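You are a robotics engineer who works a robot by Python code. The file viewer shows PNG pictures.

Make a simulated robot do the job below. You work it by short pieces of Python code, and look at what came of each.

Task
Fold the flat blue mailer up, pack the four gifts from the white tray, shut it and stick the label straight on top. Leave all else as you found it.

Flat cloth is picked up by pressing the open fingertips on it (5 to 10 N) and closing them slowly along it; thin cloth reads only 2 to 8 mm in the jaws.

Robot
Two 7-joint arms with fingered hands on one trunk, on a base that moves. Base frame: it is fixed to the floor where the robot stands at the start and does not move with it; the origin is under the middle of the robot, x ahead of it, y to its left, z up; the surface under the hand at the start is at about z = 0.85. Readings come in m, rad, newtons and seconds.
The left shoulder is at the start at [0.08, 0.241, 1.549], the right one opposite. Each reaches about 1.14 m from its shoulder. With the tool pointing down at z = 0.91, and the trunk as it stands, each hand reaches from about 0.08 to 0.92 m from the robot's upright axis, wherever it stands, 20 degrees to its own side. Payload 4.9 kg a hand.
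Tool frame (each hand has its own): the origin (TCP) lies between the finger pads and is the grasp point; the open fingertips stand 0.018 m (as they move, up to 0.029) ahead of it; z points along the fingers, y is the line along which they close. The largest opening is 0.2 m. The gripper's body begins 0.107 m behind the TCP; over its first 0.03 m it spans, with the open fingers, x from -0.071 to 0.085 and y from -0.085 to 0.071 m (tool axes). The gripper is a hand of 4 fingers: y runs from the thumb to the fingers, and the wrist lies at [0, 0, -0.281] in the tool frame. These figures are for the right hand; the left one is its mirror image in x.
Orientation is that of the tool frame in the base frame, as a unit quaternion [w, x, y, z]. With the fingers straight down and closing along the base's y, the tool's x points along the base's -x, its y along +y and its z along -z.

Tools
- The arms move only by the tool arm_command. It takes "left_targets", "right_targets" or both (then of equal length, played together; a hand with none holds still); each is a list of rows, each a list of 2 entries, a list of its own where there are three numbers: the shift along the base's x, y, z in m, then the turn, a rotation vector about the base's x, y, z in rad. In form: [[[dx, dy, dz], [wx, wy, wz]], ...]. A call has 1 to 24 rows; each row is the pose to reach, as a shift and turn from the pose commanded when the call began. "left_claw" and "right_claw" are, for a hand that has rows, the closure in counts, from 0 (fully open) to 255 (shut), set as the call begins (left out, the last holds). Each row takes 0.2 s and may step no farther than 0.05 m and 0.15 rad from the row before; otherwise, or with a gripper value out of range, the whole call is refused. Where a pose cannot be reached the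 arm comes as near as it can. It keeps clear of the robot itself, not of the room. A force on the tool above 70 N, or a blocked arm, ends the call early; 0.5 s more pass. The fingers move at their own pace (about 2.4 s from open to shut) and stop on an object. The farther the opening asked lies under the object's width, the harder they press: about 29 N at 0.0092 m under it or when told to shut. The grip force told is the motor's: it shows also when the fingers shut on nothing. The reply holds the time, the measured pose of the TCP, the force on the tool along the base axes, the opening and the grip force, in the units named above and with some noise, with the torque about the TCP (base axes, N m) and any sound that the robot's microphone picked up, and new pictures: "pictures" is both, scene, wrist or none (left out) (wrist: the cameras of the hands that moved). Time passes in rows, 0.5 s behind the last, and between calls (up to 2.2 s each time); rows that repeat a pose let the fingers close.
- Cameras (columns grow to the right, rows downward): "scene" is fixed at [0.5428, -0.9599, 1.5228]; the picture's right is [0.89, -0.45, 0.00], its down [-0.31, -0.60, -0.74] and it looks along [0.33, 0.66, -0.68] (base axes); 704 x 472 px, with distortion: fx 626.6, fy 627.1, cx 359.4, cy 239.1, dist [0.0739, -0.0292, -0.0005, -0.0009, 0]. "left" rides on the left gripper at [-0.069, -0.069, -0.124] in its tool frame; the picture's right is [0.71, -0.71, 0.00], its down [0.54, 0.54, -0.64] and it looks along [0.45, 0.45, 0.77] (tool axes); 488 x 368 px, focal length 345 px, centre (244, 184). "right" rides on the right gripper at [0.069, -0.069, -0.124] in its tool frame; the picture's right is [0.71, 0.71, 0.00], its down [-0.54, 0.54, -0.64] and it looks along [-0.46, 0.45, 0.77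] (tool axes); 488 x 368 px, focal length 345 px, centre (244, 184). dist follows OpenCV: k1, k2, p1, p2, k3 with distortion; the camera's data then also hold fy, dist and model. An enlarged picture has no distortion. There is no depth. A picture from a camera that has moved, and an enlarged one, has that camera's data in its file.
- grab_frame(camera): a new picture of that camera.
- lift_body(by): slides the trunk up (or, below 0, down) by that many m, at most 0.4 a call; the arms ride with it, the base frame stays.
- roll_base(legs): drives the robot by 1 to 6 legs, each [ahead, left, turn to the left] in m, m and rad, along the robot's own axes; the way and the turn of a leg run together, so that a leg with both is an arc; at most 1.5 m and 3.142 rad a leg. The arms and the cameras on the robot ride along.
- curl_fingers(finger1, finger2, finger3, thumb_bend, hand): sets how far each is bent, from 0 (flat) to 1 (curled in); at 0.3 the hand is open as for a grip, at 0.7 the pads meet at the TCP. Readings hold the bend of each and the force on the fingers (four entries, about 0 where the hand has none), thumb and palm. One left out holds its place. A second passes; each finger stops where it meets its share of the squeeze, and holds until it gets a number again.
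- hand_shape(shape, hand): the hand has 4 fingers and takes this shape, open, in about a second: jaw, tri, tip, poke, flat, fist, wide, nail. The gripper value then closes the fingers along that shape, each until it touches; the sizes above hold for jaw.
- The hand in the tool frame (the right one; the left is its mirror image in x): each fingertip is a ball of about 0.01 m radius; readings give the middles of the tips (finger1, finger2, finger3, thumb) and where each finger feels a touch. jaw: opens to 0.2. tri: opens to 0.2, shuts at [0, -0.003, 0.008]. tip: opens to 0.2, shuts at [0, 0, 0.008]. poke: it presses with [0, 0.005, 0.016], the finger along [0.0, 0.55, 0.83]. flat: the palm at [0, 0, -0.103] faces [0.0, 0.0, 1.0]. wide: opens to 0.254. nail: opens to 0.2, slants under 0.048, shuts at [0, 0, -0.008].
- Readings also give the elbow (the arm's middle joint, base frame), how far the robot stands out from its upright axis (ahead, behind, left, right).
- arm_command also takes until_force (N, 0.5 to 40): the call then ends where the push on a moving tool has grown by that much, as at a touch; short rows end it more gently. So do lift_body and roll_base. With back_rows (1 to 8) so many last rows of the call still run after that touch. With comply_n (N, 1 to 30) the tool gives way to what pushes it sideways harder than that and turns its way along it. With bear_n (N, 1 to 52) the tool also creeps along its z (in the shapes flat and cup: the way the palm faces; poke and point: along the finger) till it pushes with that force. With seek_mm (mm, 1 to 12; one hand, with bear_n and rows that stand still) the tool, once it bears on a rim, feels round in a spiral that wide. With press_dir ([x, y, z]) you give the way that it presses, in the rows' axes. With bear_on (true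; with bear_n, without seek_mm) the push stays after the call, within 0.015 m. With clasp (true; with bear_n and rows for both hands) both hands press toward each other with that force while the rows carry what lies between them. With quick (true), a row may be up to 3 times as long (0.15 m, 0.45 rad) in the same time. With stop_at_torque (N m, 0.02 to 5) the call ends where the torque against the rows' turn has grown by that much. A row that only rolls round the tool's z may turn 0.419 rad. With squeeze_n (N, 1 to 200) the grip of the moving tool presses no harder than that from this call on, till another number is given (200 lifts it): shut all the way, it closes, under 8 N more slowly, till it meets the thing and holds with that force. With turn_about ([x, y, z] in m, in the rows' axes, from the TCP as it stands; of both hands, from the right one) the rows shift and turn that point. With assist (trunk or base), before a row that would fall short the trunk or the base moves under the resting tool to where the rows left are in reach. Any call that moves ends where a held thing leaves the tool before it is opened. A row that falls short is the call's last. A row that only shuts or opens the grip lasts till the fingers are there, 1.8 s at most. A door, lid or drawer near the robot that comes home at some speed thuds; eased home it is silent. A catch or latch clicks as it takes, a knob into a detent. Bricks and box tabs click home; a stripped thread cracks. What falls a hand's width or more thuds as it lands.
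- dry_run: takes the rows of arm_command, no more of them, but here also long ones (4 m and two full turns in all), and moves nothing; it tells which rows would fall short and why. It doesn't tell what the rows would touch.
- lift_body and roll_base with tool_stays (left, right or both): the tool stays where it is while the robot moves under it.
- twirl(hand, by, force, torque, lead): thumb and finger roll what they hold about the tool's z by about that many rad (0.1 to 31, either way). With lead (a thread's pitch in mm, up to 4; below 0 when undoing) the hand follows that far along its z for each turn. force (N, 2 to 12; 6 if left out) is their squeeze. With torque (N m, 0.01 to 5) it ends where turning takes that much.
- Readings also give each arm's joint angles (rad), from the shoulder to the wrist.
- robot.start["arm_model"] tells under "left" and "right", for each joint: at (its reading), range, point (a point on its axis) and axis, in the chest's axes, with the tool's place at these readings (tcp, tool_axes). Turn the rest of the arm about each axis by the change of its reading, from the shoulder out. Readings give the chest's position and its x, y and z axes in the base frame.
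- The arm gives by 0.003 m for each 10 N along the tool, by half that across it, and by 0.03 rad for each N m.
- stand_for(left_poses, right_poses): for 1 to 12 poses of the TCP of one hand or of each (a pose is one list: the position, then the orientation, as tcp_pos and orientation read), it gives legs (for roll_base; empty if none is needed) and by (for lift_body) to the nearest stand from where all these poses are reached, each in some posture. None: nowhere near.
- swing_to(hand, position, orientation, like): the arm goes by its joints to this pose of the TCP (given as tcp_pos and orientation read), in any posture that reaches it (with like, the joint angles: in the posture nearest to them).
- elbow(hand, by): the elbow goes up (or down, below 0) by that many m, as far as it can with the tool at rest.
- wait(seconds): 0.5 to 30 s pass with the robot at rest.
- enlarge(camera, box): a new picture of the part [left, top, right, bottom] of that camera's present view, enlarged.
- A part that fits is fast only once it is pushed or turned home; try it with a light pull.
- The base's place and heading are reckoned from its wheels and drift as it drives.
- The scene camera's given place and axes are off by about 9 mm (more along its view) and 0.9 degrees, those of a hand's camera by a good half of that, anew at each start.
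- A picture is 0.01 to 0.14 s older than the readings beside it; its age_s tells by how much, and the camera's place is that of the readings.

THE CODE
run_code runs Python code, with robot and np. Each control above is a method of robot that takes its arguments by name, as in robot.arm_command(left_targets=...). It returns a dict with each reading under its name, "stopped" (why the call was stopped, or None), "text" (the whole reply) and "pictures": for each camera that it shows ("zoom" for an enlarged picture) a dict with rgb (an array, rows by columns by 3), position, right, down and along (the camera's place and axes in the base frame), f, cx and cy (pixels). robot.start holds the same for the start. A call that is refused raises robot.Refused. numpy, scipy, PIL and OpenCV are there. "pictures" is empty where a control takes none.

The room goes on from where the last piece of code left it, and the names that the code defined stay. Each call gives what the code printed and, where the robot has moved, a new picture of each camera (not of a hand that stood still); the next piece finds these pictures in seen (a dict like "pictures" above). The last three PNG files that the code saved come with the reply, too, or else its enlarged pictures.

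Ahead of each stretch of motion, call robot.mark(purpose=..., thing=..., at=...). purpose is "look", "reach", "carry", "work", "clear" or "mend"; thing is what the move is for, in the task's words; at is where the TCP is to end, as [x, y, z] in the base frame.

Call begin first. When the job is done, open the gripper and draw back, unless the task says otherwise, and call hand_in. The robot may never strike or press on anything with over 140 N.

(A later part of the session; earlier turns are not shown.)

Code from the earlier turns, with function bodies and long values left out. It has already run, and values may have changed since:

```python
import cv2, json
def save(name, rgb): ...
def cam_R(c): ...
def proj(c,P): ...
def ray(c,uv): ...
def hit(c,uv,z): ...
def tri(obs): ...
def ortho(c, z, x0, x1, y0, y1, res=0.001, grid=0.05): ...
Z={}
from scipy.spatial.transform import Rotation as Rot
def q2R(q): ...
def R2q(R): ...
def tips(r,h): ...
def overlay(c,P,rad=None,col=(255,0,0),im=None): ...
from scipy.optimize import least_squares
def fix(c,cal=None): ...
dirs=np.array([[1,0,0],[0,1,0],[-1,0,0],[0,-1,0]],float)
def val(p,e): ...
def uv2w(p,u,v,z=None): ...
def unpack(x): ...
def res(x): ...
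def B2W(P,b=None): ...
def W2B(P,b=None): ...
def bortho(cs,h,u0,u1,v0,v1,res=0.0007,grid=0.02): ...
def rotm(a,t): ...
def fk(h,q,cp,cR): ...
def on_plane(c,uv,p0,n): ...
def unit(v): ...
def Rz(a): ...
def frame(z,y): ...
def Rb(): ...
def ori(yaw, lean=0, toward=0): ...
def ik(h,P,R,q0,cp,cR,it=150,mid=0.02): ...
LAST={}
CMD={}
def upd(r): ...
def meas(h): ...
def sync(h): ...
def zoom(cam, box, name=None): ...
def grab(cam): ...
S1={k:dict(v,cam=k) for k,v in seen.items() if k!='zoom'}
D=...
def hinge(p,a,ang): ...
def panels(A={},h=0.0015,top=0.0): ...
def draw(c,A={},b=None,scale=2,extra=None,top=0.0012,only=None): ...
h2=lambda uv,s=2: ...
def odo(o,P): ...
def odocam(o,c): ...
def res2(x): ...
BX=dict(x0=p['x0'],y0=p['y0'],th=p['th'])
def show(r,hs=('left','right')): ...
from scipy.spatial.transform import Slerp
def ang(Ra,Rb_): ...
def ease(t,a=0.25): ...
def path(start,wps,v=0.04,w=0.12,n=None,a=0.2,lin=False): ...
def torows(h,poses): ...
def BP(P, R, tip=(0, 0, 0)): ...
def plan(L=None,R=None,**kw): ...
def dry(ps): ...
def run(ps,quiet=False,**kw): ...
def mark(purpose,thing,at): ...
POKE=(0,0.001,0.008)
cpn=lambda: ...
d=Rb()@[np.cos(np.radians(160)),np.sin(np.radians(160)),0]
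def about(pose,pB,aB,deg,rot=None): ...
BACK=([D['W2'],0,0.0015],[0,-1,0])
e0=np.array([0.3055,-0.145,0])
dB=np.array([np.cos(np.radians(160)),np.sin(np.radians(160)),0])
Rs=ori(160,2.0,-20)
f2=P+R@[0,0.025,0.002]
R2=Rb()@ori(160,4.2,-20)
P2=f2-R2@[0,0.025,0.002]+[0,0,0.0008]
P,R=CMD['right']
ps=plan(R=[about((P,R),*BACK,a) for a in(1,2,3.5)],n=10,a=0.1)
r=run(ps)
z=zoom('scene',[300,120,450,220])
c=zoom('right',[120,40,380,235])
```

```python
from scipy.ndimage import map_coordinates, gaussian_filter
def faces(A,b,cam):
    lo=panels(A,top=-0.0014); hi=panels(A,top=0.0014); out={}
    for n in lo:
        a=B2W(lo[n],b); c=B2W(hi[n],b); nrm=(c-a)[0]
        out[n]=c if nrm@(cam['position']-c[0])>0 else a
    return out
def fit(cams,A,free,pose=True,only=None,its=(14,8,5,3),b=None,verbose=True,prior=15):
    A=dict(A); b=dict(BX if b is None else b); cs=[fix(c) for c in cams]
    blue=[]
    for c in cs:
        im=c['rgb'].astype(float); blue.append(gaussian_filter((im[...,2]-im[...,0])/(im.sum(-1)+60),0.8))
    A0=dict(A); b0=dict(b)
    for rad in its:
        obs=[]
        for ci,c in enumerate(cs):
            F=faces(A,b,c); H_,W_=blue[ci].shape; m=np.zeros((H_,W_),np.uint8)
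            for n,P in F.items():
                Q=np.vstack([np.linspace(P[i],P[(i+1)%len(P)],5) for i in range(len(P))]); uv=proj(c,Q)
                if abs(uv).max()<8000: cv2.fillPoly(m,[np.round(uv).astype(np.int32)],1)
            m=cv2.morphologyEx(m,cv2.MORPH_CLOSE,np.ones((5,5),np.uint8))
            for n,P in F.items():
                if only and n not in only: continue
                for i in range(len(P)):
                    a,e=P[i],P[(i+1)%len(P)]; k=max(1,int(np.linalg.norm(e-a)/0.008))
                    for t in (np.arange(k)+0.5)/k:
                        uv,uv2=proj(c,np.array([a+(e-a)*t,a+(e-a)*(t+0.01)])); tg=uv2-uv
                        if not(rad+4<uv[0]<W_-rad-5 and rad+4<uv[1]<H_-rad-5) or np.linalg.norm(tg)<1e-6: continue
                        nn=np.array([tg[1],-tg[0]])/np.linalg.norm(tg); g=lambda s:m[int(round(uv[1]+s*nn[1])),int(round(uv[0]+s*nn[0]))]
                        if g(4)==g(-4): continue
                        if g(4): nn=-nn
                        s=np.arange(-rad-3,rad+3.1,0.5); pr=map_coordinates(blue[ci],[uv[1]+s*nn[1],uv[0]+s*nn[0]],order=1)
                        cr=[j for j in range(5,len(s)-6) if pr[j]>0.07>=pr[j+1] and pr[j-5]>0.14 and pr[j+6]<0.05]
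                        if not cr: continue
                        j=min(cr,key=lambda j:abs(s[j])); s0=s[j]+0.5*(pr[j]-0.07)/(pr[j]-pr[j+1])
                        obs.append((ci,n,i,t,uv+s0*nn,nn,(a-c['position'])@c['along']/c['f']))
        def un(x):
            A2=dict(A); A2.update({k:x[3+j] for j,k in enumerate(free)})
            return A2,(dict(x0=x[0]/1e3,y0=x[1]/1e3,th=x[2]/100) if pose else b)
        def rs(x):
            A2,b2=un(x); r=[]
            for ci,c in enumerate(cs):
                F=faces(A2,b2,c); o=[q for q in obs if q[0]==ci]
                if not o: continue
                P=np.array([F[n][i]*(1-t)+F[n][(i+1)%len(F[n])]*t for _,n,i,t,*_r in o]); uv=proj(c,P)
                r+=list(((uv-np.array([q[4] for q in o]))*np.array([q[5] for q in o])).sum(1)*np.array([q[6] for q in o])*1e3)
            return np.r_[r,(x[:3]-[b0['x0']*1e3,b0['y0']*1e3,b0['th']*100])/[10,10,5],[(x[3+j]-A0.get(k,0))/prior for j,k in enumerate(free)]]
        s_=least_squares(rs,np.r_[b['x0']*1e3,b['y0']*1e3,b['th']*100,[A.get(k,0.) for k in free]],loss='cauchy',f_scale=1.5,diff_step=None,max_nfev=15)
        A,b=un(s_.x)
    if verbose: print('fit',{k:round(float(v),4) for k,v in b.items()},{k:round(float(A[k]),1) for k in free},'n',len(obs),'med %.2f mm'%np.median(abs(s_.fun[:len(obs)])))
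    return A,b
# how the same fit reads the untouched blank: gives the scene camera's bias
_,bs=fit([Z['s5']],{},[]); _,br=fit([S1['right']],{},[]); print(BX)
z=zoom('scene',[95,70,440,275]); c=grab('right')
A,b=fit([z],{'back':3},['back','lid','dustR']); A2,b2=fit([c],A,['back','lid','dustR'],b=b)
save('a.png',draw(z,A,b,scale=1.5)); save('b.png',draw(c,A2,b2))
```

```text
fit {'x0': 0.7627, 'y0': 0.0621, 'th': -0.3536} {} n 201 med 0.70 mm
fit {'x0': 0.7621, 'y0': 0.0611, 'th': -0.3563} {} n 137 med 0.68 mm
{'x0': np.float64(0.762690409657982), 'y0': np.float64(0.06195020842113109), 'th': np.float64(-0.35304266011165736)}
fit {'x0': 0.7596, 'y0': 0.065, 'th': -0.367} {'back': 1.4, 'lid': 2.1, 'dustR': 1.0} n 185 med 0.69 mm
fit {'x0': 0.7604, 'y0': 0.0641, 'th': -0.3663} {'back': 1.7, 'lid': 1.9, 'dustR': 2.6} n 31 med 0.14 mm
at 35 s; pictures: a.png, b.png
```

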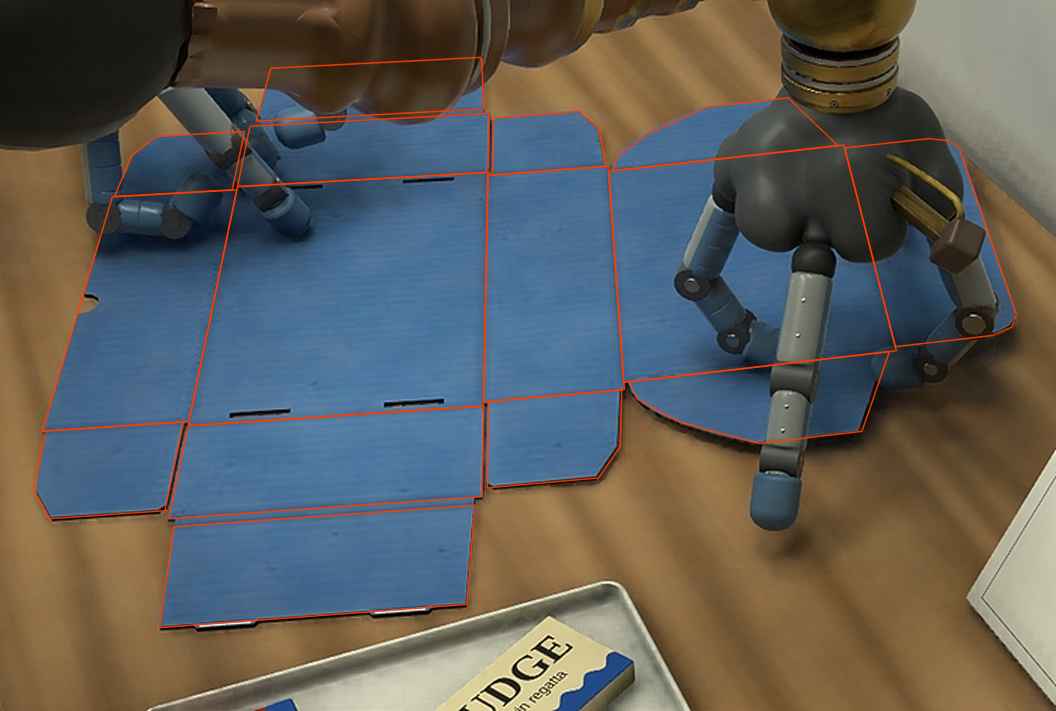

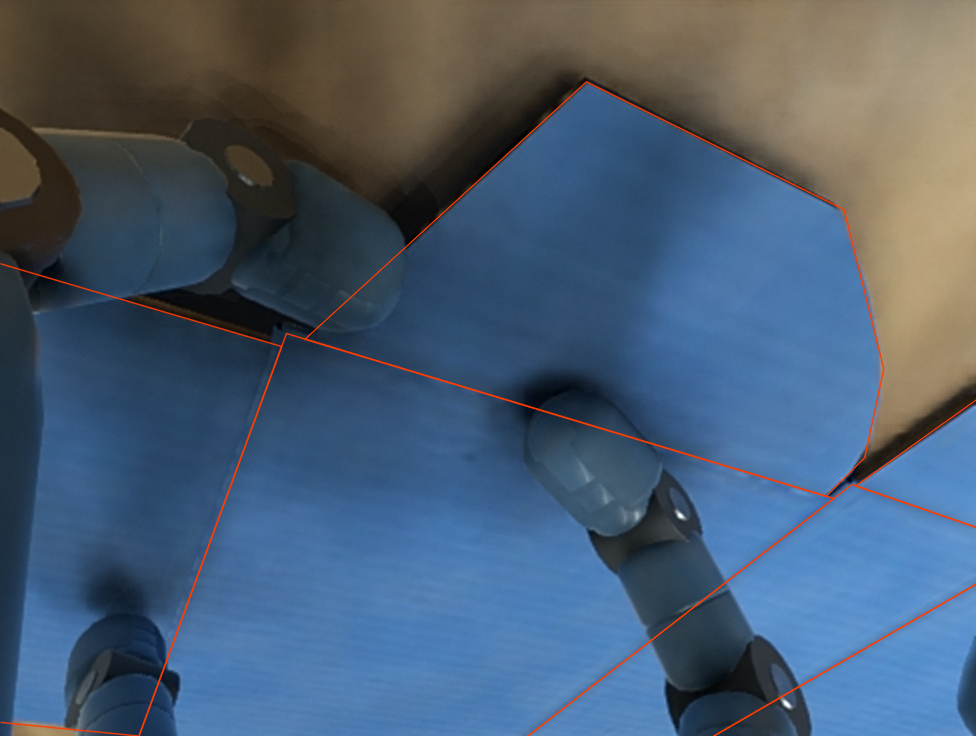

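```python
BX=dict(x0=0.7600,y0=0.0646,th=-0.3667)
r=upd(robot.arm_command(left_targets=[[[0,0,0],[0,0,0]]]*2,bear_n=13,bear_on=True,press_dir=[0,0,-1])); sync('left'); sync('right')
ct=np.array([-0.001,-0.0253,0.0004])
def liftpose(P0,R0,a0,da,tau):
    c=P0+R0@ct; ax=Rb()@rotm([0,-1,0],np.radians(a0))@[0.342,0.94,0]
    M=rotm(ax,np.radians(tau)); return about((c+M@(P0-c),M@R0),*BACK,da)
P0,R0=CMD['right']
wp=[liftpose(P0,R0,3.3,a,a+min(5,a)) for a in(2,5,10,16,24,32)]
ps=plan(R=wp,n=22,a=0.15); dry(ps)
pd=Rb()@rotm([0,-1,0],np.radians(17))@[-0.96,0.28,0]
r=run(ps,bear_n=3.2,press_dir=[float(x) for x in pd]); print(r['right_fingertips'],r.get('right_touch'))
z=zoom('scene',[95,20,440,275]); c=grab('right')
A,b=fit([z],{'back':30,'lid':8},['back','lid','dustR','tuck'],its=(25,14,8,5,3))
save('a.png',draw(z,A,b,scale=1.5)); save('b.png',draw(c,A,b))
```

```text
22 rows: every row is in reach
right fingertips at the last pose, as now bent (base frame): [[0.852, -0.267, 0.97], [0.912, -0.132, 0.996], [1.023, -0.037, 1.027], [0.964, -0.169, 0.99]]
t 40.4 stopped None | sound: []
  right tcpB [ 228.3 -131.6  131.6] F_B [ 1.   0.8 -1. ] w 0.0429 bend [0.0, 0.66, 0.0, 0.56] ff [0.1, 0.0, 0.0, 0.1, 0.0, 0.1]
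    tipsB [[190.1, -271.8, 115.7], [197.9, -125.2, 142.7], [268.8, 3.1, 172.8], [258.5, -142.0, 135.4]] q [0.32, 1.05, -1.18, 1.24, 1.13, -1.58, -1.93] elb [0.5508, -0.3951, 1.2191]
    right off by [-14.1   5.2  -3.8] mm 0.002 rad
[[0.1456, -0.0002, -0.0128], [0.0, 0.0321, -0.0074], [-0.146, -0.0004, -0.0132], [0.0009, -0.0312, -0.0079]] None
fit {'x0': 0.7585, 'y0': 0.0652, 'th': -0.3675} {'back': -0.7, 'lid': 0.4, 'dustR': 2.8, 'tuck': 2.0} n 179 med 0.55 mm
at 40 s; pictures: scene, right, a.png, b.png
```

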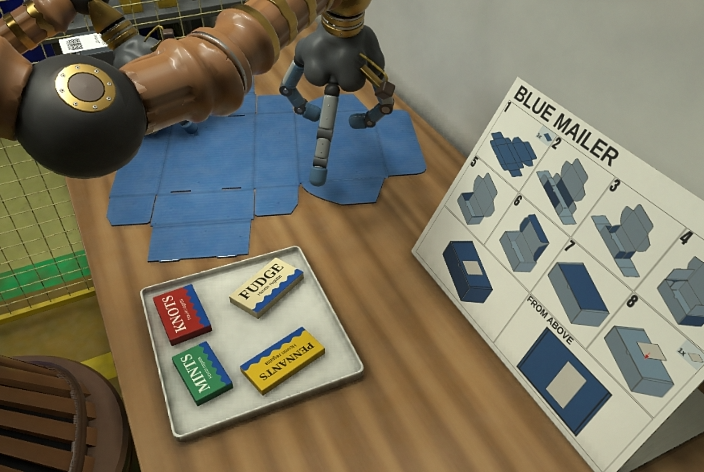

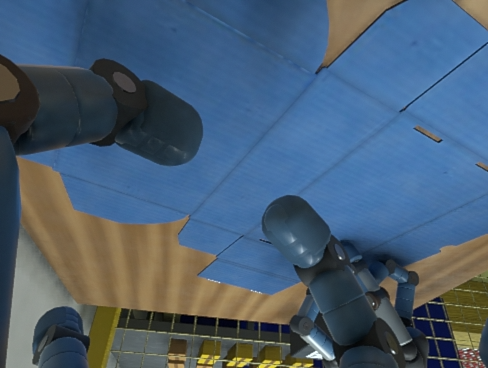

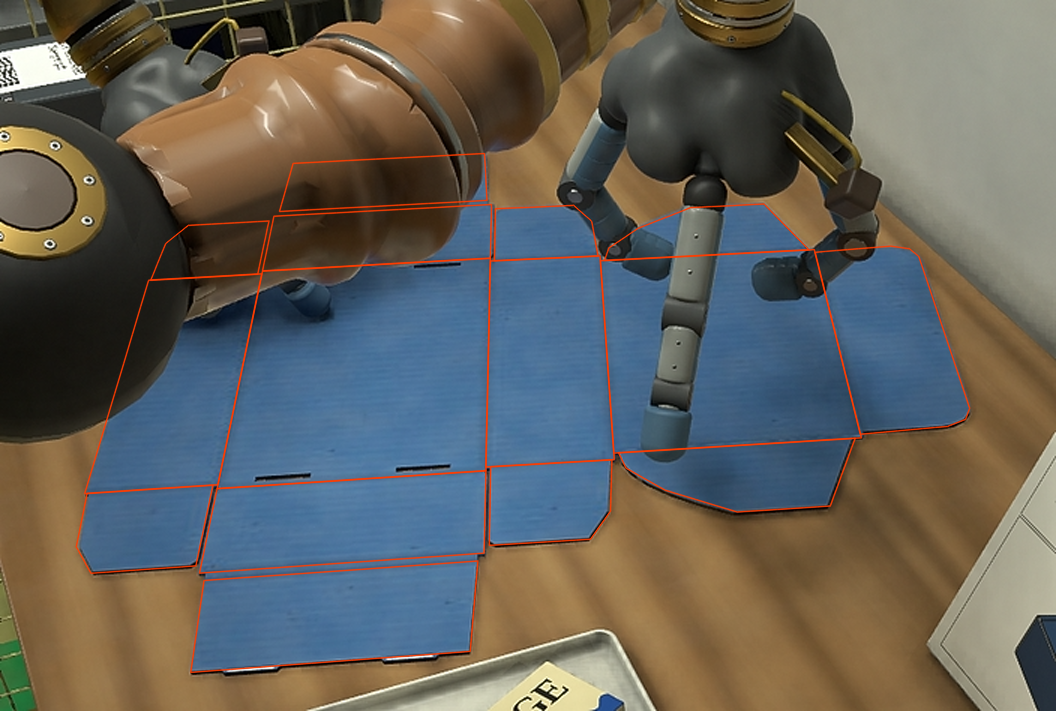

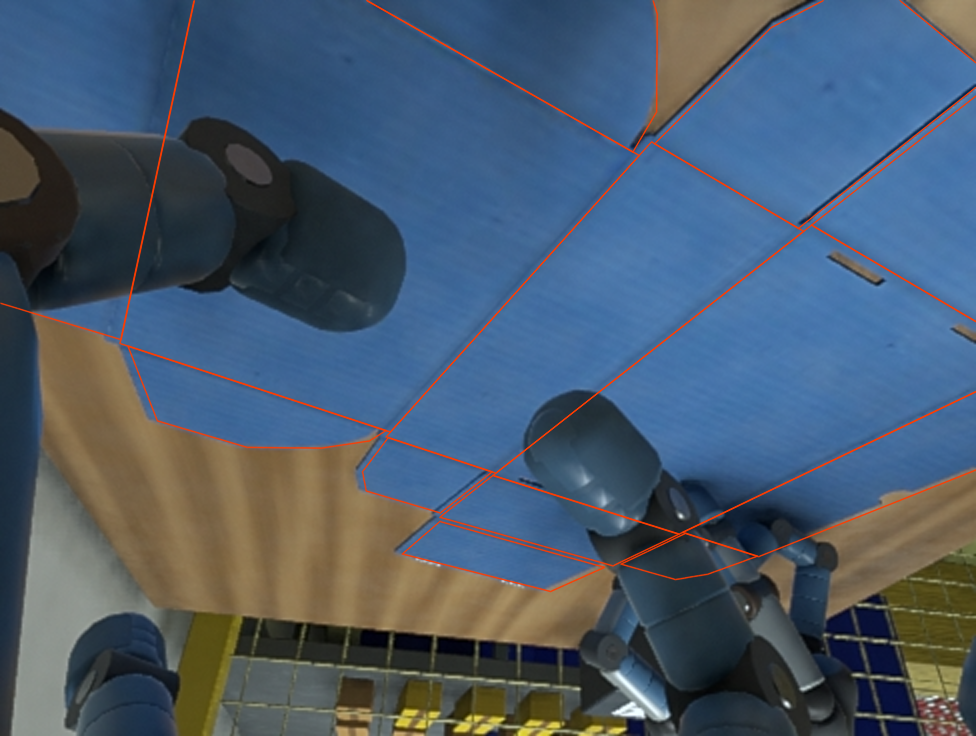

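```python
BX=dict(x0=0.7588,y0=0.0650,th=-0.3672)
# rough sphere model of a hand: fingers as (r,z) chains
CH={'claw':[(0.055,-0.112),(0.093,-0.060),(0.062,-0.033),(0.034,-0.038)],'poke':[(0.055,-0.112),(0.036,-0.052),(0.016,-0.017),(-0.001,0.008)],
'open':[(0.055,-0.112),(0.0935,-0.0605),(0.1067,-0.0215),(0.11,0.008)],'flat':[(0.055,-0.112),(0.098,-0.064),(0.125,-0.034),(0.145,-0.012)],
'nail':[(0.055,-0.112),(0.085,-0.052),(0.060,-0.014),(0.031,-0.009)],'shut':[(0.055,-0.112),(0.057,-0.047),(0.032,-0.013),(0.01,0.008)]}
SH={'poke':['claw','claw','claw','poke'],'jaw':['open']*4,'nail':['flat','nail','flat','nail'],'beak':['shut']*4}
def jawchain(r):
    t=np.clip((0.11-r)/0.1,0,1); a=np.array(CH['open'])*(1-t)+np.array(CH['shut'])*t; a[1:,1]+=np.array([0.002,0.006,0.008])*4*t*(1-t); return a
def spheres(h,P,R,shape):
    sx=1 if h=='right' else -1; S=[]; N=[]
    for i,c in enumerate(SH[shape] if isinstance(shape,str) else shape):
        ch=np.array(CH[c]) if isinstance(c,str) else jawchain(c); dr=dirs[i]*[sx,1,1]
        for j in range(3):
            for t in np.linspace(0,1,5)[1:]:
                q=ch[j]*(1-t)+ch[j+1]*t; S.append([*(dr*q[0]+[0,0,q[1]]),0.010 if j==2 else 0.012]); N.append('f%d.%d'%(i+1,j))
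        S.append([*(dr*0.04+[0,0,-0.135]),0.03]); N.append('body')
    S+=[[0,0,-0.15,0.05],[0,0,-0.2,0.04],[0,0,-0.24,0.04],[0,0,-0.281,0.05],[sx*0.073,-0.073,-0.133,0.02]]; N+=['body','neck','neck','wrist','cam']
    S=np.array(S); return np.asarray(P)+S[:,:3]@R.T,S[:,3],N
def polydist(X,P):
    n=unit(np.cross(P[1]-P[0],P[2]-P[0])); dn=(X-P[0])@n; Q=X-dn[:,None]*n; E=np.roll(P,-1,0)-P
    sd=np.einsum('ijk,k->ij',np.cross(E[None],Q[:,None]-P[None]),n); ins=(sd>=0).all(1)|(sd<=0).all(1)
    t=np.clip(np.einsum('ijk,jk->ij',X[:,None]-P[None],E)/(E*E).sum(1),0,1); de=np.linalg.norm(X[:,None]-P[None]-t[...,None]*E[None],axis=2).min(1)
    return np.where(ins,abs(dn),de)
def clear(h,pose,shape,A,other=None,skip=(),lim=12):
    X,rad,N=spheres(h,*pose,shape); Xb=W2B(X); out=[]
    keep=np.array([not any(n.startswith(s) for s in skip) for n in N])
    for n,P in list(panels(A).items())+[('table',None)]:
        dd=(Xb[:,2] if P is None else polydist(Xb,P)-0.0015)-rad; dd=np.where(keep,dd,1); i=dd.argmin()
        if dd[i]*1e3<lim: out.append('%s-%s %.0f'%(N[i],n,dd[i]*1e3))
    if other:
        Y,r2,N2=spheres(other[0],*other[1],other[2]); dd=np.linalg.norm(X[:,None]-Y[None],axis=2)-rad[:,None]-r2[None]; i,j=np.unravel_index(dd.argmin(),dd.shape); out.append('hands %s-%s %.0f'%(N[i],N2[j],dd[i,j]*1e3))
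    return out
def iks(h,poses,dz=0,q=None):
    c_,R_=cpn(); q=LAST[h+'_joint angles'] if q is None else q
    for P,R in poses:
        q,n,m,pts=ik(h,P,R,q,c_+[0,0,dz],R_); print('  ',h,'dz',dz,'err %.3f margin %.2f'%(n,m),q.round(2),'elbow',pts[3].round(2))
holdR=ori(125,30,105); holdP=np.array([0.05,0.03,0.013]); HL=BP(holdP,holdR,POKE)
print(clear('left',HL,'poke',{'front':120},skip=('f4.2',),lim=30))
poses=[]
for al,lam in((0,35),(30,38),(60,40),(90,35),(120,30)):
    e=np.array([-D['W2']-0.083*np.cos(np.radians(al)),-0.05,0.002+0.083*np.sin(np.radians(al))])+[-0.007,0,0.007]
    ps_=BP(e,ori(20,lam,200),POKE); poses.append(ps_); print(al,clear('right',ps_,'poke',{'front':al},('left',HL,'poke'),skip=('f4.2',),lim=20))
for dz in(0,0.1): iks('right',poses,dz,q=[0.3,0.3,-1.2,1.9,0,-1.3,0.5]); iks('left',[HL],dz)
```

```text
['f2.1-base 5', 'f3.1-front 4', 'f1.1-back 23', 'f2.0-earfL 29', 'f2.0-outL 14', 'f2.1-table 8']
0 ['f4.1-table 8', 'hands f2.0-f3.0 94']
30 ['hands f2.1-f3.0 98']
60 ['hands f2.1-f3.0 90']
90 ['hands f4.2-f3.0 61']
120 ['hands f1.1-f3.0 38']
   right dz 0 err 0.000 margin 0.50 [ 0.35 -0.45 -1.15  2.07 -0.69 -1.3   0.46] elbow [ 0.05 -0.11  1.02]
   right dz 0 err 0.000 margin 0.43 [ 0.37 -0.45 -1.19  2.13 -0.72 -1.32  0.43] elbow [ 0.05 -0.1   1.02]
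   right dz 0 err 0.000 margin 0.40 [ 0.48 -0.44 -1.27  2.16 -0.7  -1.33  0.36] elbow [ 0.07 -0.09  1.02]
   right dz 0 err 0.000 margin 0.43 [ 0.83 -0.51 -1.45  2.14 -0.66 -1.4   0.16] elbow [ 0.11 -0.03  1.04]
   right dz 0 err 0.000 margin 0.52 [ 1.09 -0.57 -1.56  2.05 -0.64 -1.44  0.02] elbow [0.16 0.01 1.05]
   left dz 0 err 0.000 margin 0.13 [ 0.4   0.26 -0.3   1.68  0.63 -1.88  2.11] elbow [0.43 0.26 1.01]
   right dz 0.1 err 0.000 margin 0.71 [ 0.26 -0.42 -1.02  1.86 -0.68 -1.1   0.59] elbow [ 0.06 -0.13  1.11]
   right dz 0.1 err 0.000 margin 0.63 [ 0.23 -0.41 -1.02  1.94 -0.69 -1.14  0.58] elbow [ 0.06 -0.13  1.11]
   right dz 0.1 err 0.000 margin 0.59 [ 0.25 -0.36 -1.04  1.98 -0.67 -1.17  0.55] elbow [ 0.08 -0.14  1.1 ]
   right dz 0.1 err 0.000 margin 0.60 [ 0.5  -0.26 -1.24  1.97 -0.53 -1.32  0.47] elbow [ 0.13 -0.13  1.09]
   right dz 0.1 err 0.000 margin 0.68 [ 0.95 -0.4  -1.46  1.89 -0.52 -1.31  0.22] elbow [ 0.15 -0.06  1.12]
   left dz 0.1 err 0.000 margin 0.30 [ 0.21  0.22 -0.06  1.48  0.54 -1.71  1.94] elbow [0.42 0.24 1.1 ]
at 40 s; pictures: none, as the robot has not moved
```

```python
mark('reach','front wall of the blue mailer',B2W([-0.18,-0.035,0.02]))
r=upd(robot.lift_body(by=0.14,tool_stays='both')); show(r)
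r=upd(robot.hand_shape(shape='poke',hand='right')); sync('left'); sync('right')
holdR=ori(125,29,105); holdP=np.array([0.05,0.032,0.013]); HL=BP(holdP,holdR,POKE)
Rf=ori(10,37,192)
Pl,Rl=CMD['left']
ps=plan(L=[(Pl+[0,0,0.012]+Rb()@[0.004,0,0],Rl),BP(holdP+[-0.02,0.008,0.014],ori(120,30,112),POKE),BP(holdP+[0,0,0.005],holdR,POKE)],
        R=[BP((0.02,-0.17,0.12),ori(90,18,240),POKE),BP((-0.15,-0.07,0.06),ori(25,34,200),POKE),BP((-0.181,-0.036,0.019),Rf,POKE)],w=0.14,a=0.15)
dry(ps)
for i in range(0,len(ps['left']),3): print(i,clear('right',ps['right'][i],'poke',{},('left',ps['left'][i],'poke'),skip=('f4.2',)))
```

```text
t 43.2 stopped None | sound: []
  left tcpB [-40.6  70.3  20.2] F_B [-2.5  3.1 12.5] w 0.0 bend [0.75, 0.75, 0.75, 0.8] ff [0.1, 0.0, 0.1, 0.0, 12.2, 0.1]
    tipsB [[-30.2, 89.2, 66.5], [-61.4, 112.2, 39.1], [-88.6, 72.6, 35.9], [-36.5, 67.6, 13.3]] q [0.08, -0.22, 0.16, 1.84, 0.53, -1.25, 1.28] elb [0.2234, 0.2516, 1.1237]
  right tcpB [ 229.6 -132.3  130.7] F_B [-0.5  0.2 -1.1] w 0.0429 bend [0.0, 0.66, 0.0, 0.56] ff [0.0, 0.1, 0.0, 0.0, 0.0, 0.1]
    tipsB [[191.5, -272.5, 114.8], [199.2, -125.9, 141.8], [270.1, 2.5, 171.9], [259.9, -142.6, 134.5]] q [0.26, 0.94, -1.22, 1.01, 1.07, -1.37, -2.07] elb [0.5394, -0.3629, 1.3184]
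23 rows: every row is in reach
left fingertips at the last pose, as now bent (base frame): [[0.851, 0.104, 0.899], [0.81, 0.126, 0.889], [0.785, 0.09, 0.91], [0.816, 0.075, 0.864]]
right fingertips at the last pose, as now bent (base frame): [[0.558, 0.133, 0.903], [0.575, 0.097, 0.924], [0.547, 0.069, 0.901], [0.581, 0.096, 0.875]]
0 ['hands f2.0-cam 222']
3 ['hands f2.0-cam 184']
6 ['hands f2.0-cam 151']
9 ['hands f2.0-cam 143']
12 ['hands f2.0-body 135']
15 ['hands f2.1-f3.0 121']
18 ['hands f2.1-f3.0 87']
21 ['hands f2.1-f3.0 101']
at 45 s; pictures: scene, right
```

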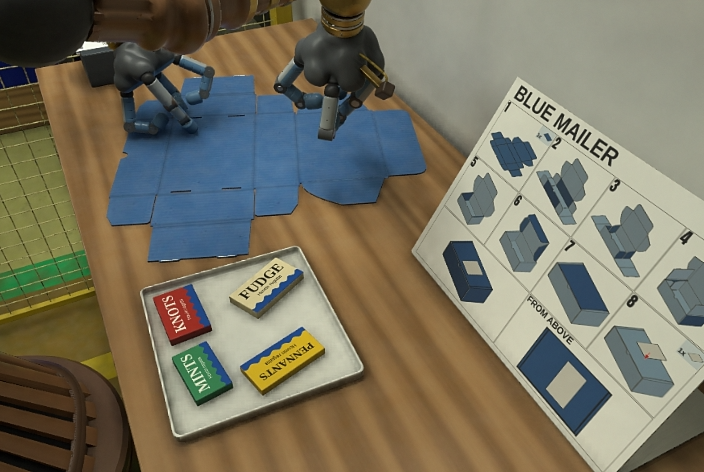

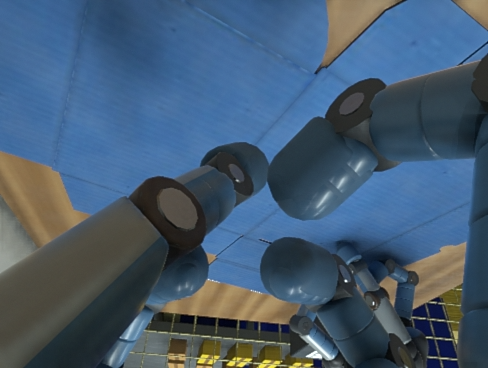

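```python
r=robot.dry_run(left_targets=[[[0,0,0],[0,0,0]]],right_targets=[[[0,0,0],[0,0,0]]]); print({k:v for k,v in r.items() if k!='pictures'})
print(tips(LAST,'left').round(4),tips(LAST,'right').round(4))
```

```text
{'stopped': None, 'text': 'every row is in reach\nleft fingertips at the last pose, as now bent (base frame): [[0.761, 0.158, 0.912], [0.739, 0.191, 0.884], [0.7, 0.163, 0.882], [0.748, 0.14, 0.859]]\nright fingertips at the last pose, as now bent (base frame): [[0.908, -0.174, 1.009], [0.901, -0.131, 1.022], [0.946, -0.122, 1.021], [0.923, -0.136, 0.977]]', 'every row is in reach': '', 'left fingertips at the last pose, as now bent (base frame)': [[0.761, 0.158, 0.912], [0.739, 0.191, 0.884], [0.7, 0.163, 0.882], [0.748, 0.14, 0.859]], 'right fingertips at the last pose, as now bent (base frame)': [[0.908, -0.174, 1.009], [0.901, -0.131, 1.022], [0.946, -0.122, 1.021], [0.923, -0.136, 0.977]]}
[[0.7627 0.1587 0.917 ]
 [0.7418 0.1914 0.8896]
 [0.7021 0.1642 0.8864]
 [0.749  0.1408 0.8638]] [[ 0.9059 -0.175   1.0095]
 [ 0.8997 -0.1317  1.0225]
 [ 0.9447 -0.1229  1.0214]
 [ 0.921  -0.1366  0.9775]]
at 45 s; pictures: scene
```

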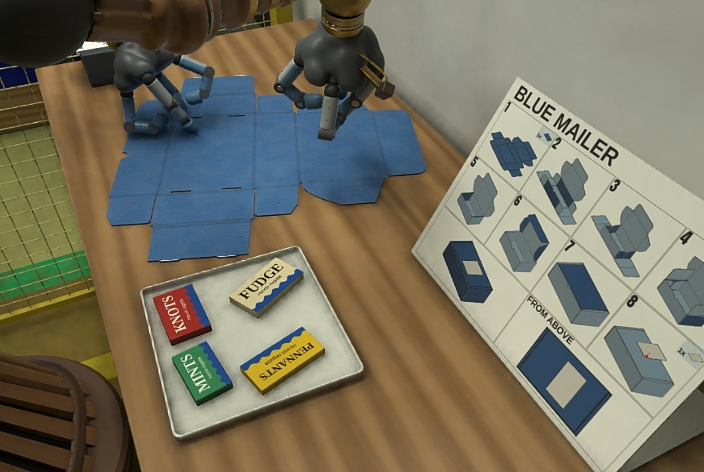

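```python
def csync(*hs):
    r=robot.dry_run(**{h+'_targets':[[[0,0,0],[0,0,0]]] for h in hs})
    for h in hs:
        k=[k for k in r if k.startswith(h+' fingertips')][0]; R=meas(h)[1]
        CMD[h]=((np.array(r[k])-np.array(LAST[h+'_fingertips'])@R.T).mean(0),R)
csync('left','right')
Pl,Rl=CMD['left']
ps=plan(L=[(Pl+[0,0,0.016]+Rb()@[0.003,0,0],Rl),BP(holdP+[-0.02,0.008,0.014],ori(120,30,112),POKE),BP(holdP+[0,0,0.004],holdR,POKE)],
        R=[BP((0.02,-0.17,0.12),ori(90,18,240),POKE),BP((-0.15,-0.07,0.06),ori(25,34,200),POKE),BP((-0.179,-0.036,0.019),Rf,POKE)],w=0.14,a=0.15,v=0.03)
r=run(ps)
z=zoom('scene',[95,60,440,275]); c=grab('right'); cl=grab('left')
A,b=fit([z],{},[]); A,b2=fit([c],{},[])
save('a.png',draw(z,A,b,scale=1.5,extra=tips(LAST,'right'))); save('b.png',draw(c,A,b,extra=tips(LAST,'right')))
```

```text
t 50.9 stopped None | sound: []
  left tcpB [49.7 34.3 24.3] F_B [-0.5 -1.  -0.2] w 0.0 bend [0.75, 0.75, 0.75, 0.82] ff [0.0, 0.0, 0.1, 0.1, 0.0, 0.1]
    tipsB [[73.7, 70.2, 51.6], [27.7, 76.3, 41.6], [16.9, 34.4, 62.8], [50.7, 30.0, 17.1]] q [0.05, 0.21, 0.13, 1.42, 0.48, -1.66, 1.87] elb [0.4145, 0.2258, 1.1421]
  right tcpB [-183.7  -37.9   27. ] F_B [ 0.2  0.9 -0.4] w 0.0 bend [0.75, 0.75, 0.75, 0.81] ff [0.0, 0.0, 0.1, 0.0, 0.1, 0.0]
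    tipsB [[-213.1, -8.8, 58.7], [-179.0, -38.5, 78.7], [-199.4, -76.1, 57.3], [-178.4, -37.7, 20.4]] q [0.87, 0.16, -2.22, 1.71, -0.5, -1.46, 1.38] elb [0.2373, -0.2554, 1.1242]
    left off by [ 0.1 -0.7 -0.2] mm 0.008 rad
    right off by [ 0.8 -0.7  2.2] mm 0.008 rad
fit {'x0': 0.7589, 'y0': 0.0645, 'th': -0.3691} {} n 242 med 0.78 mm
fit {'x0': 0.7433, 'y0': 0.0782, 'th': -0.3685} {} n 74 med 1.08 mm
at 51 s; pictures: scene, right, left, a.png, b.png
```

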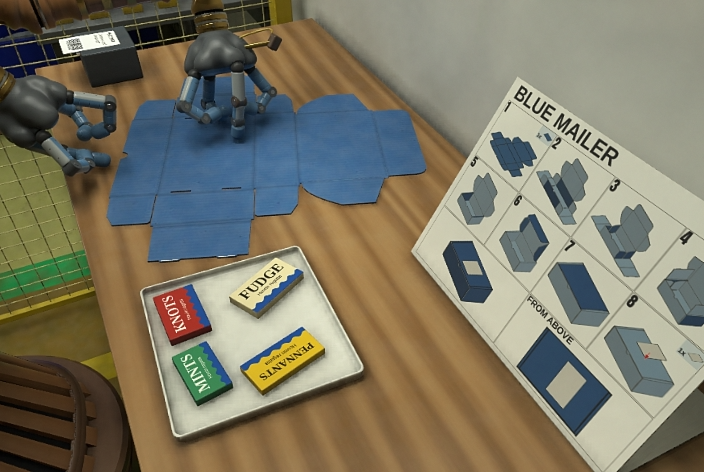

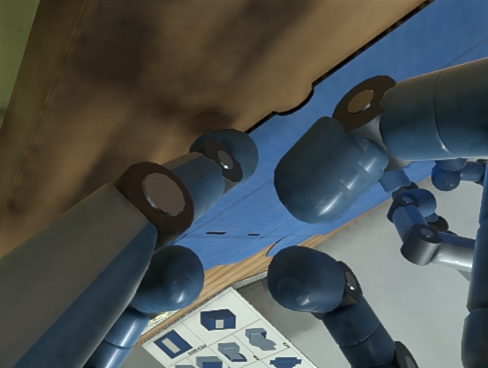

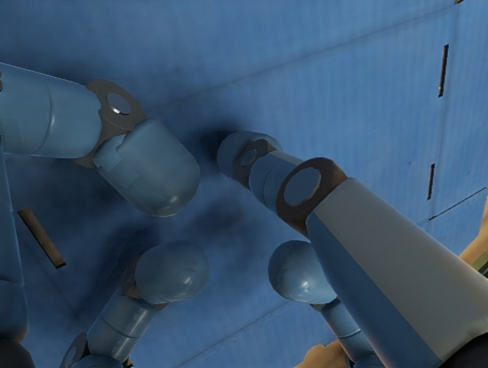

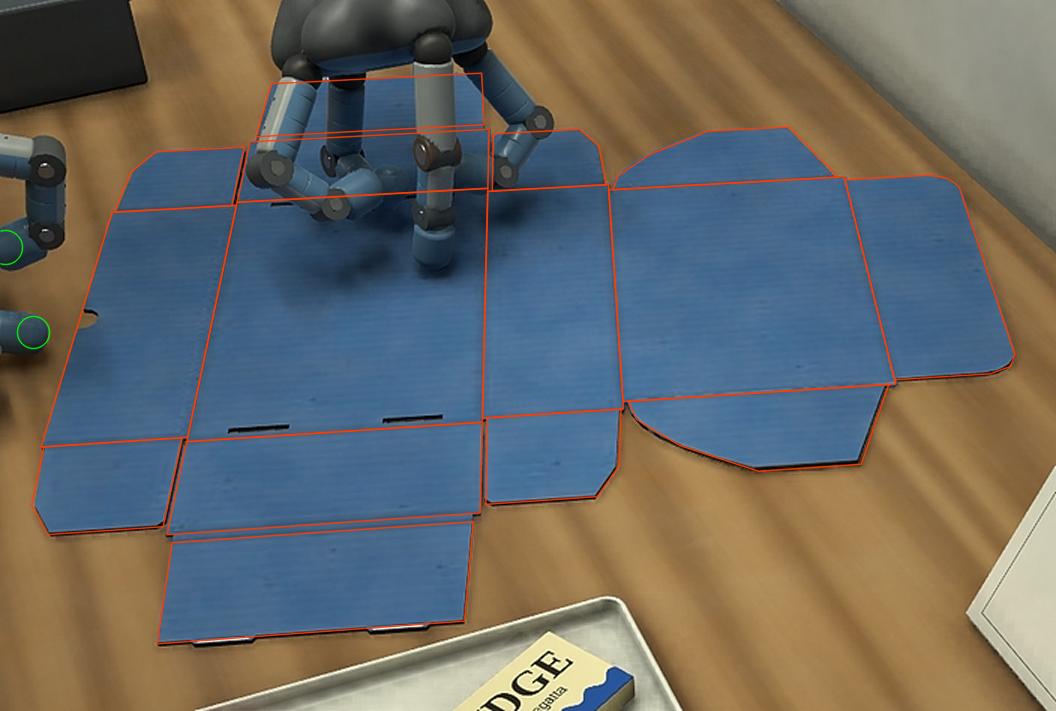

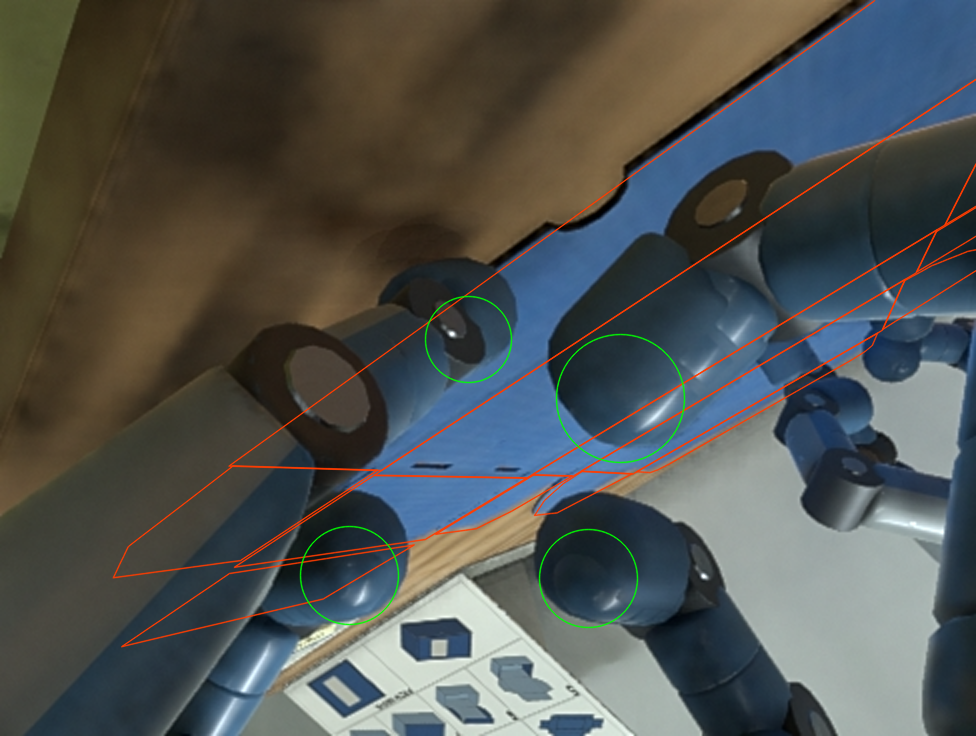

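```python
BX=dict(x0=0.7589,y0=0.0645,th=-0.3685)
def hold(h,n=16,rows=5):
    r=upd(robot.arm_command(**{h+'_targets':[[[0,0,0],[0,0,0]]]*rows},bear_n=n,bear_on=True,press_dir=[0,0,-1])); show(r,(h,)); return r
mark('work','hold the base of the blue mailer down',HL[0])
hold('left',16)
mark('work','fold up the front wall of the blue mailer',B2W([-0.07,-0.04,0.085]))
csync('right'); P,R=CMD['right']
ps=plan(R=[(P+Rb()@[0.003,0,-0.015],R)],v=0.0025,a=0)
r=run(ps,until_force=1.5); print(r.get('right_touch'))
csync('right'); P,R=CMD['right']
ps=plan(R=[(P+Rb()@[0.016,0,0],R)],v=0.002,a=0)
r=run(ps,until_force=7); print(r.get('right_touch'),r['right_fingertips'][3])
csync('right'); print(W2B(CMD['right'][0]))
z=zoom('scene',[70,115,187,194]); save('a.png',draw(z,scale=1.3,extra=tips(LAST,'right')))
```

```text
t 52.1 stopped None | sound: []
  left tcpB [49.4 35.4 18.3] F_B [-5.6 -2.4 18.1] w 0.0 bend [0.75, 0.75, 0.75, 0.81] ff [0.0, 0.0, 0.1, 0.2, 18.5, 0.0]
    tipsB [[73.2, 71.3, 45.7], [27.3, 77.4, 35.3], [16.3, 35.6, 56.6], [50.5, 31.0, 11.1]] q [0.06, 0.22, 0.13, 1.39, 0.49, -1.65, 1.86] elb [0.417, 0.2249, 1.1405]
t 54.0 stopped stopped in row 7 (right hand): the force on the tool changed by as much as was asked; the commanded pose now lies on the row's line, as far along as the tool got | sound: []
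  right tcpB [-182.8  -36.9   15.5] F_B [-0.1 -0.6  1.8] w 0.0 bend [0.75, 0.75, 0.75, 0.81] ff [0.0, 0.0, 0.0, 0.0, 1.0, 0.1]
    tipsB [[-212.3, -7.9, 47.2], [-178.1, -37.5, 67.2], [-198.5, -75.1, 45.8], [-177.7, -35.0, 10.0]] q [0.86, 0.15, -2.21, 1.68, -0.5, -1.44, 1.39] elb [0.2399, -0.2563, 1.1233]
    right off by [-0.7 -0.4  5.8] mm 0.0 rad
[None, None, None, [-0.0048, 0.0004, 0.0192]]
t 56.4 stopped stopped in row 8 (right hand): the force on the tool changed by as much as was asked; the commanded pose now lies on the row's line, as far along as the tool got | sound: []
  right tcpB [-171.1  -37.8   16.9] F_B [-0.4  0.3  0.8] w 0.0 bend [0.75, 0.75, 0.75, 0.82] ff [0.0, 0.0, 0.0, 0.1, 1.3, 0.0]
    tipsB [[-200.6, -8.8, 48.6], [-166.4, -38.4, 68.6], [-186.8, -76.0, 47.2], [-167.0, -36.7, 10.1]] q [0.86, 0.15, -2.18, 1.68, -0.5, -1.42, 1.36] elb [0.2361, -0.2543, 1.1224]
    right off by [-4.1 -0.5  2.2] mm 0.0 rad
[None, None, None, [-0.0049, -0.0027, 0.0195]] [0.0002, -0.0007, 0.008]
[-0.17061444 -0.03665413  0.01452912]
at 56 s; pictures: scene, right, left, a.png
```

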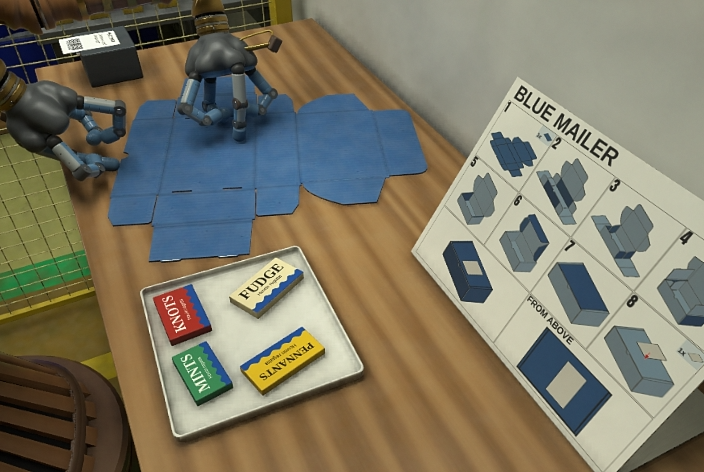

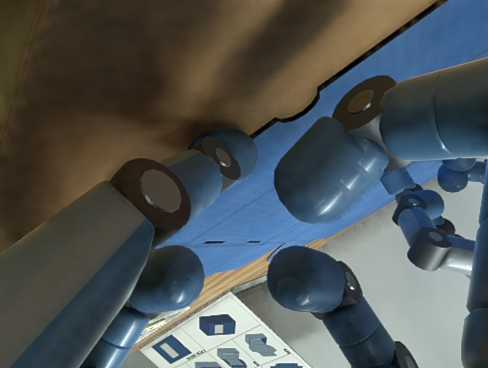

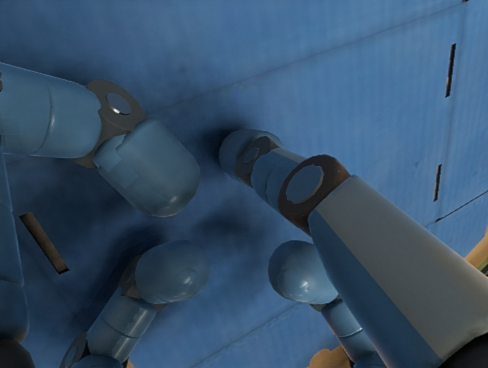

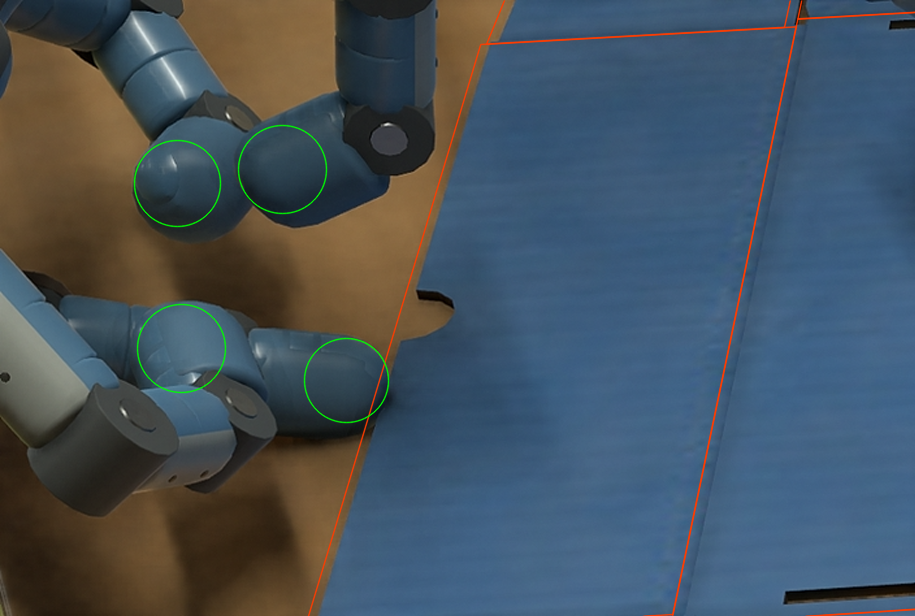

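```python
P,R=CMD['right']
ps=plan(R=[(P+Rb()@[0.005,0,0.0008],R)],n=3,a=0)
r=run(ps); print(r.get('right_touch'),r['right_fingertips'][3]); show(r,('left',))
z=zoom('scene',[95,60,440,275]); A,b=fit([z],{},[])
z=zoom('scene',[70,115,187,194]); save('a.png',draw(z,A,b,scale=1.3,extra=tips(LAST,'right')))
```

```text
t 57.5 stopped None | sound: []
  right tcpB [-167.6  -37.3   17.2] F_B [-7.8 -3.3  3.6] w 0.0 bend [0.75, 0.75, 0.75, 0.8] ff [0.0, 0.0, 0.0, 0.1, 9.8, 0.0]
    tipsB [[-197.0, -8.4, 49.0], [-162.7, -38.0, 68.9], [-183.2, -75.6, 47.5], [-163.2, -35.4, 9.1]] q [0.86, 0.15, -2.17, 1.68, -0.49, -1.42, 1.35] elb [0.2367, -0.2529, 1.1229]
    right off by [-2.  -0.6  1.9] mm 0.004 rad
[None, None, None, [-0.0045, -0.0032, 0.0205]] [0.0009, -0.0011, 0.0093]
t 57.5 stopped None | sound: []
  left tcpB [51.5 36.3 17.4] F_B [-0.8  1.1 15.4] w 0.0 bend [0.75, 0.75, 0.75, 0.79] ff [0.0, 0.1, 0.0, 0.1, 16.2, 0.0]
    tipsB [[75.1, 72.2, 44.9], [29.2, 78.2, 34.4], [18.3, 36.4, 55.6], [52.0, 33.0, 11.1]] q [0.06, 0.22, 0.13, 1.39, 0.48, -1.64, 1.86] elb [0.4173, 0.2239, 1.138]
fit {'x0': 0.7611, 'y0': 0.0638, 'th': -0.3685} {} n 238 med 0.79 mm
at 58 s; pictures: scene, a.png
```

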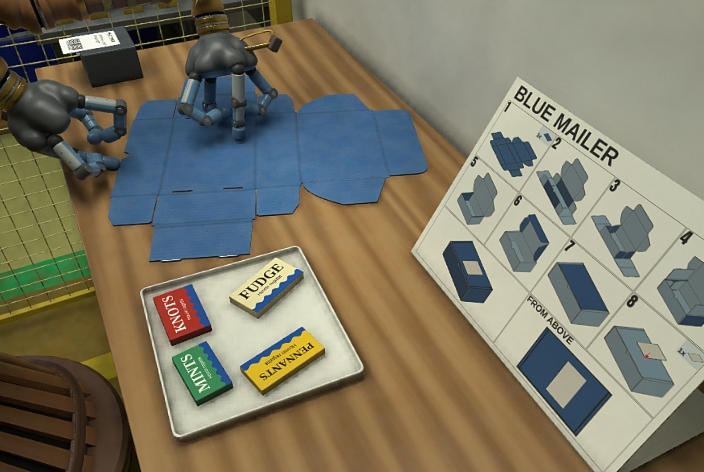

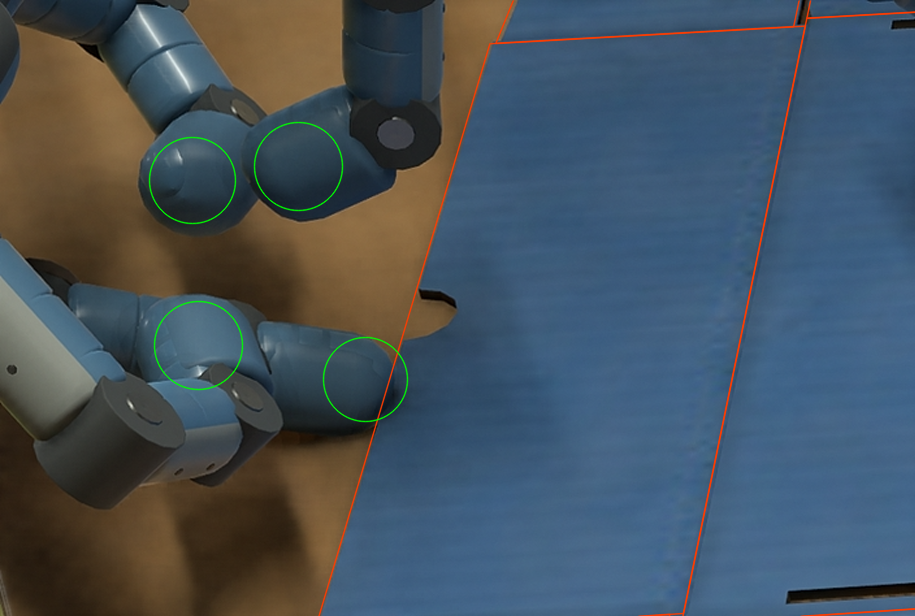

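```python
BX=dict(x0=0.7611,y0=0.0638,th=-0.3685)
def ballpos(rho,Rr):
    # ball middle in the panel's frame (radial, toward the inner face) after rolling rho deg round the edge
    if rho<44: return np.array([Rr+0.01*np.cos(np.radians(44-rho)),0.0015+0.01*np.sin(np.radians(44-rho))])
    if rho<61: return np.array([Rr+0.01,0.0015-0.003*(rho-44)/17])
    k=np.radians(min(rho-61,90)); return np.array([Rr+0.01*np.cos(k),-0.0015-0.01*np.sin(k)])
def crank(al,rho,pre,Rr=0.0805):
    r_,n_=ballpos(rho,Rr); r_-=pre; a=np.radians(al)
    return r_*np.cos(a)-n_*np.sin(a), 0.0015+r_*np.sin(a)+n_*np.cos(a)   # outward, up
P,R=CMD['right']; c0=W2B(P+R@POKE); print('commanded tip',c0)
pre0=crank(0,0,0)[0]-(-c0[0]-D['W2']); print('pre',pre0)
wp=[]
for al in(3,8,15,25,35,45,55):
    o,zz=crank(al,al,pre0*(1-al/200)); wp.append((B2W([-D['W2']-o,c0[1]+0.0005,zz-0.002*max(0,1-al/15)])-R@POKE,R))
ps=plan(R=wp,v=0.009,a=0.15)
r=run(ps); print(r.get('right_touch'),r['right_fingertips'][3])
z=zoom('scene',[60,60,440,275]); A,b=fit([z],{'front':55},['front'])
save('a.png',draw(z,A,b,scale=1.5,extra=tips(LAST,'right')))
```

```text
commanded tip [-0.16245269 -0.0356773   0.00950896]
pre 0.007740712600062746
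t 60.0 stopped None | sound: []
  right tcpB [-136.6  -37.6   77.3] F_B [-0.3 -0.3 -0.2] w 0.0 bend [0.75, 0.75, 0.75, 0.81] ff [0.0, 0.1, 0.0, 0.1, 0.0, 0.0]
    tipsB [[-166.2, -8.8, 109.0], [-132.0, -38.3, 129.0], [-152.3, -75.9, 107.5], [-132.5, -36.7, 70.3]] q [0.86, 0.13, -2.08, 1.81, -0.48, -1.49, 1.2] elb [0.2351, -0.2475, 1.1237]
    right off by [ 0.4 -1.3  0.7] mm 0.003 rad
None [0.0, -0.0008, 0.0081]
fit {'x0': 0.7611, 'y0': 0.0639, 'th': -0.3665} {'front': 52.6} n 198 med 0.74 mm
at 60 s; pictures: scene, right, a.png
```

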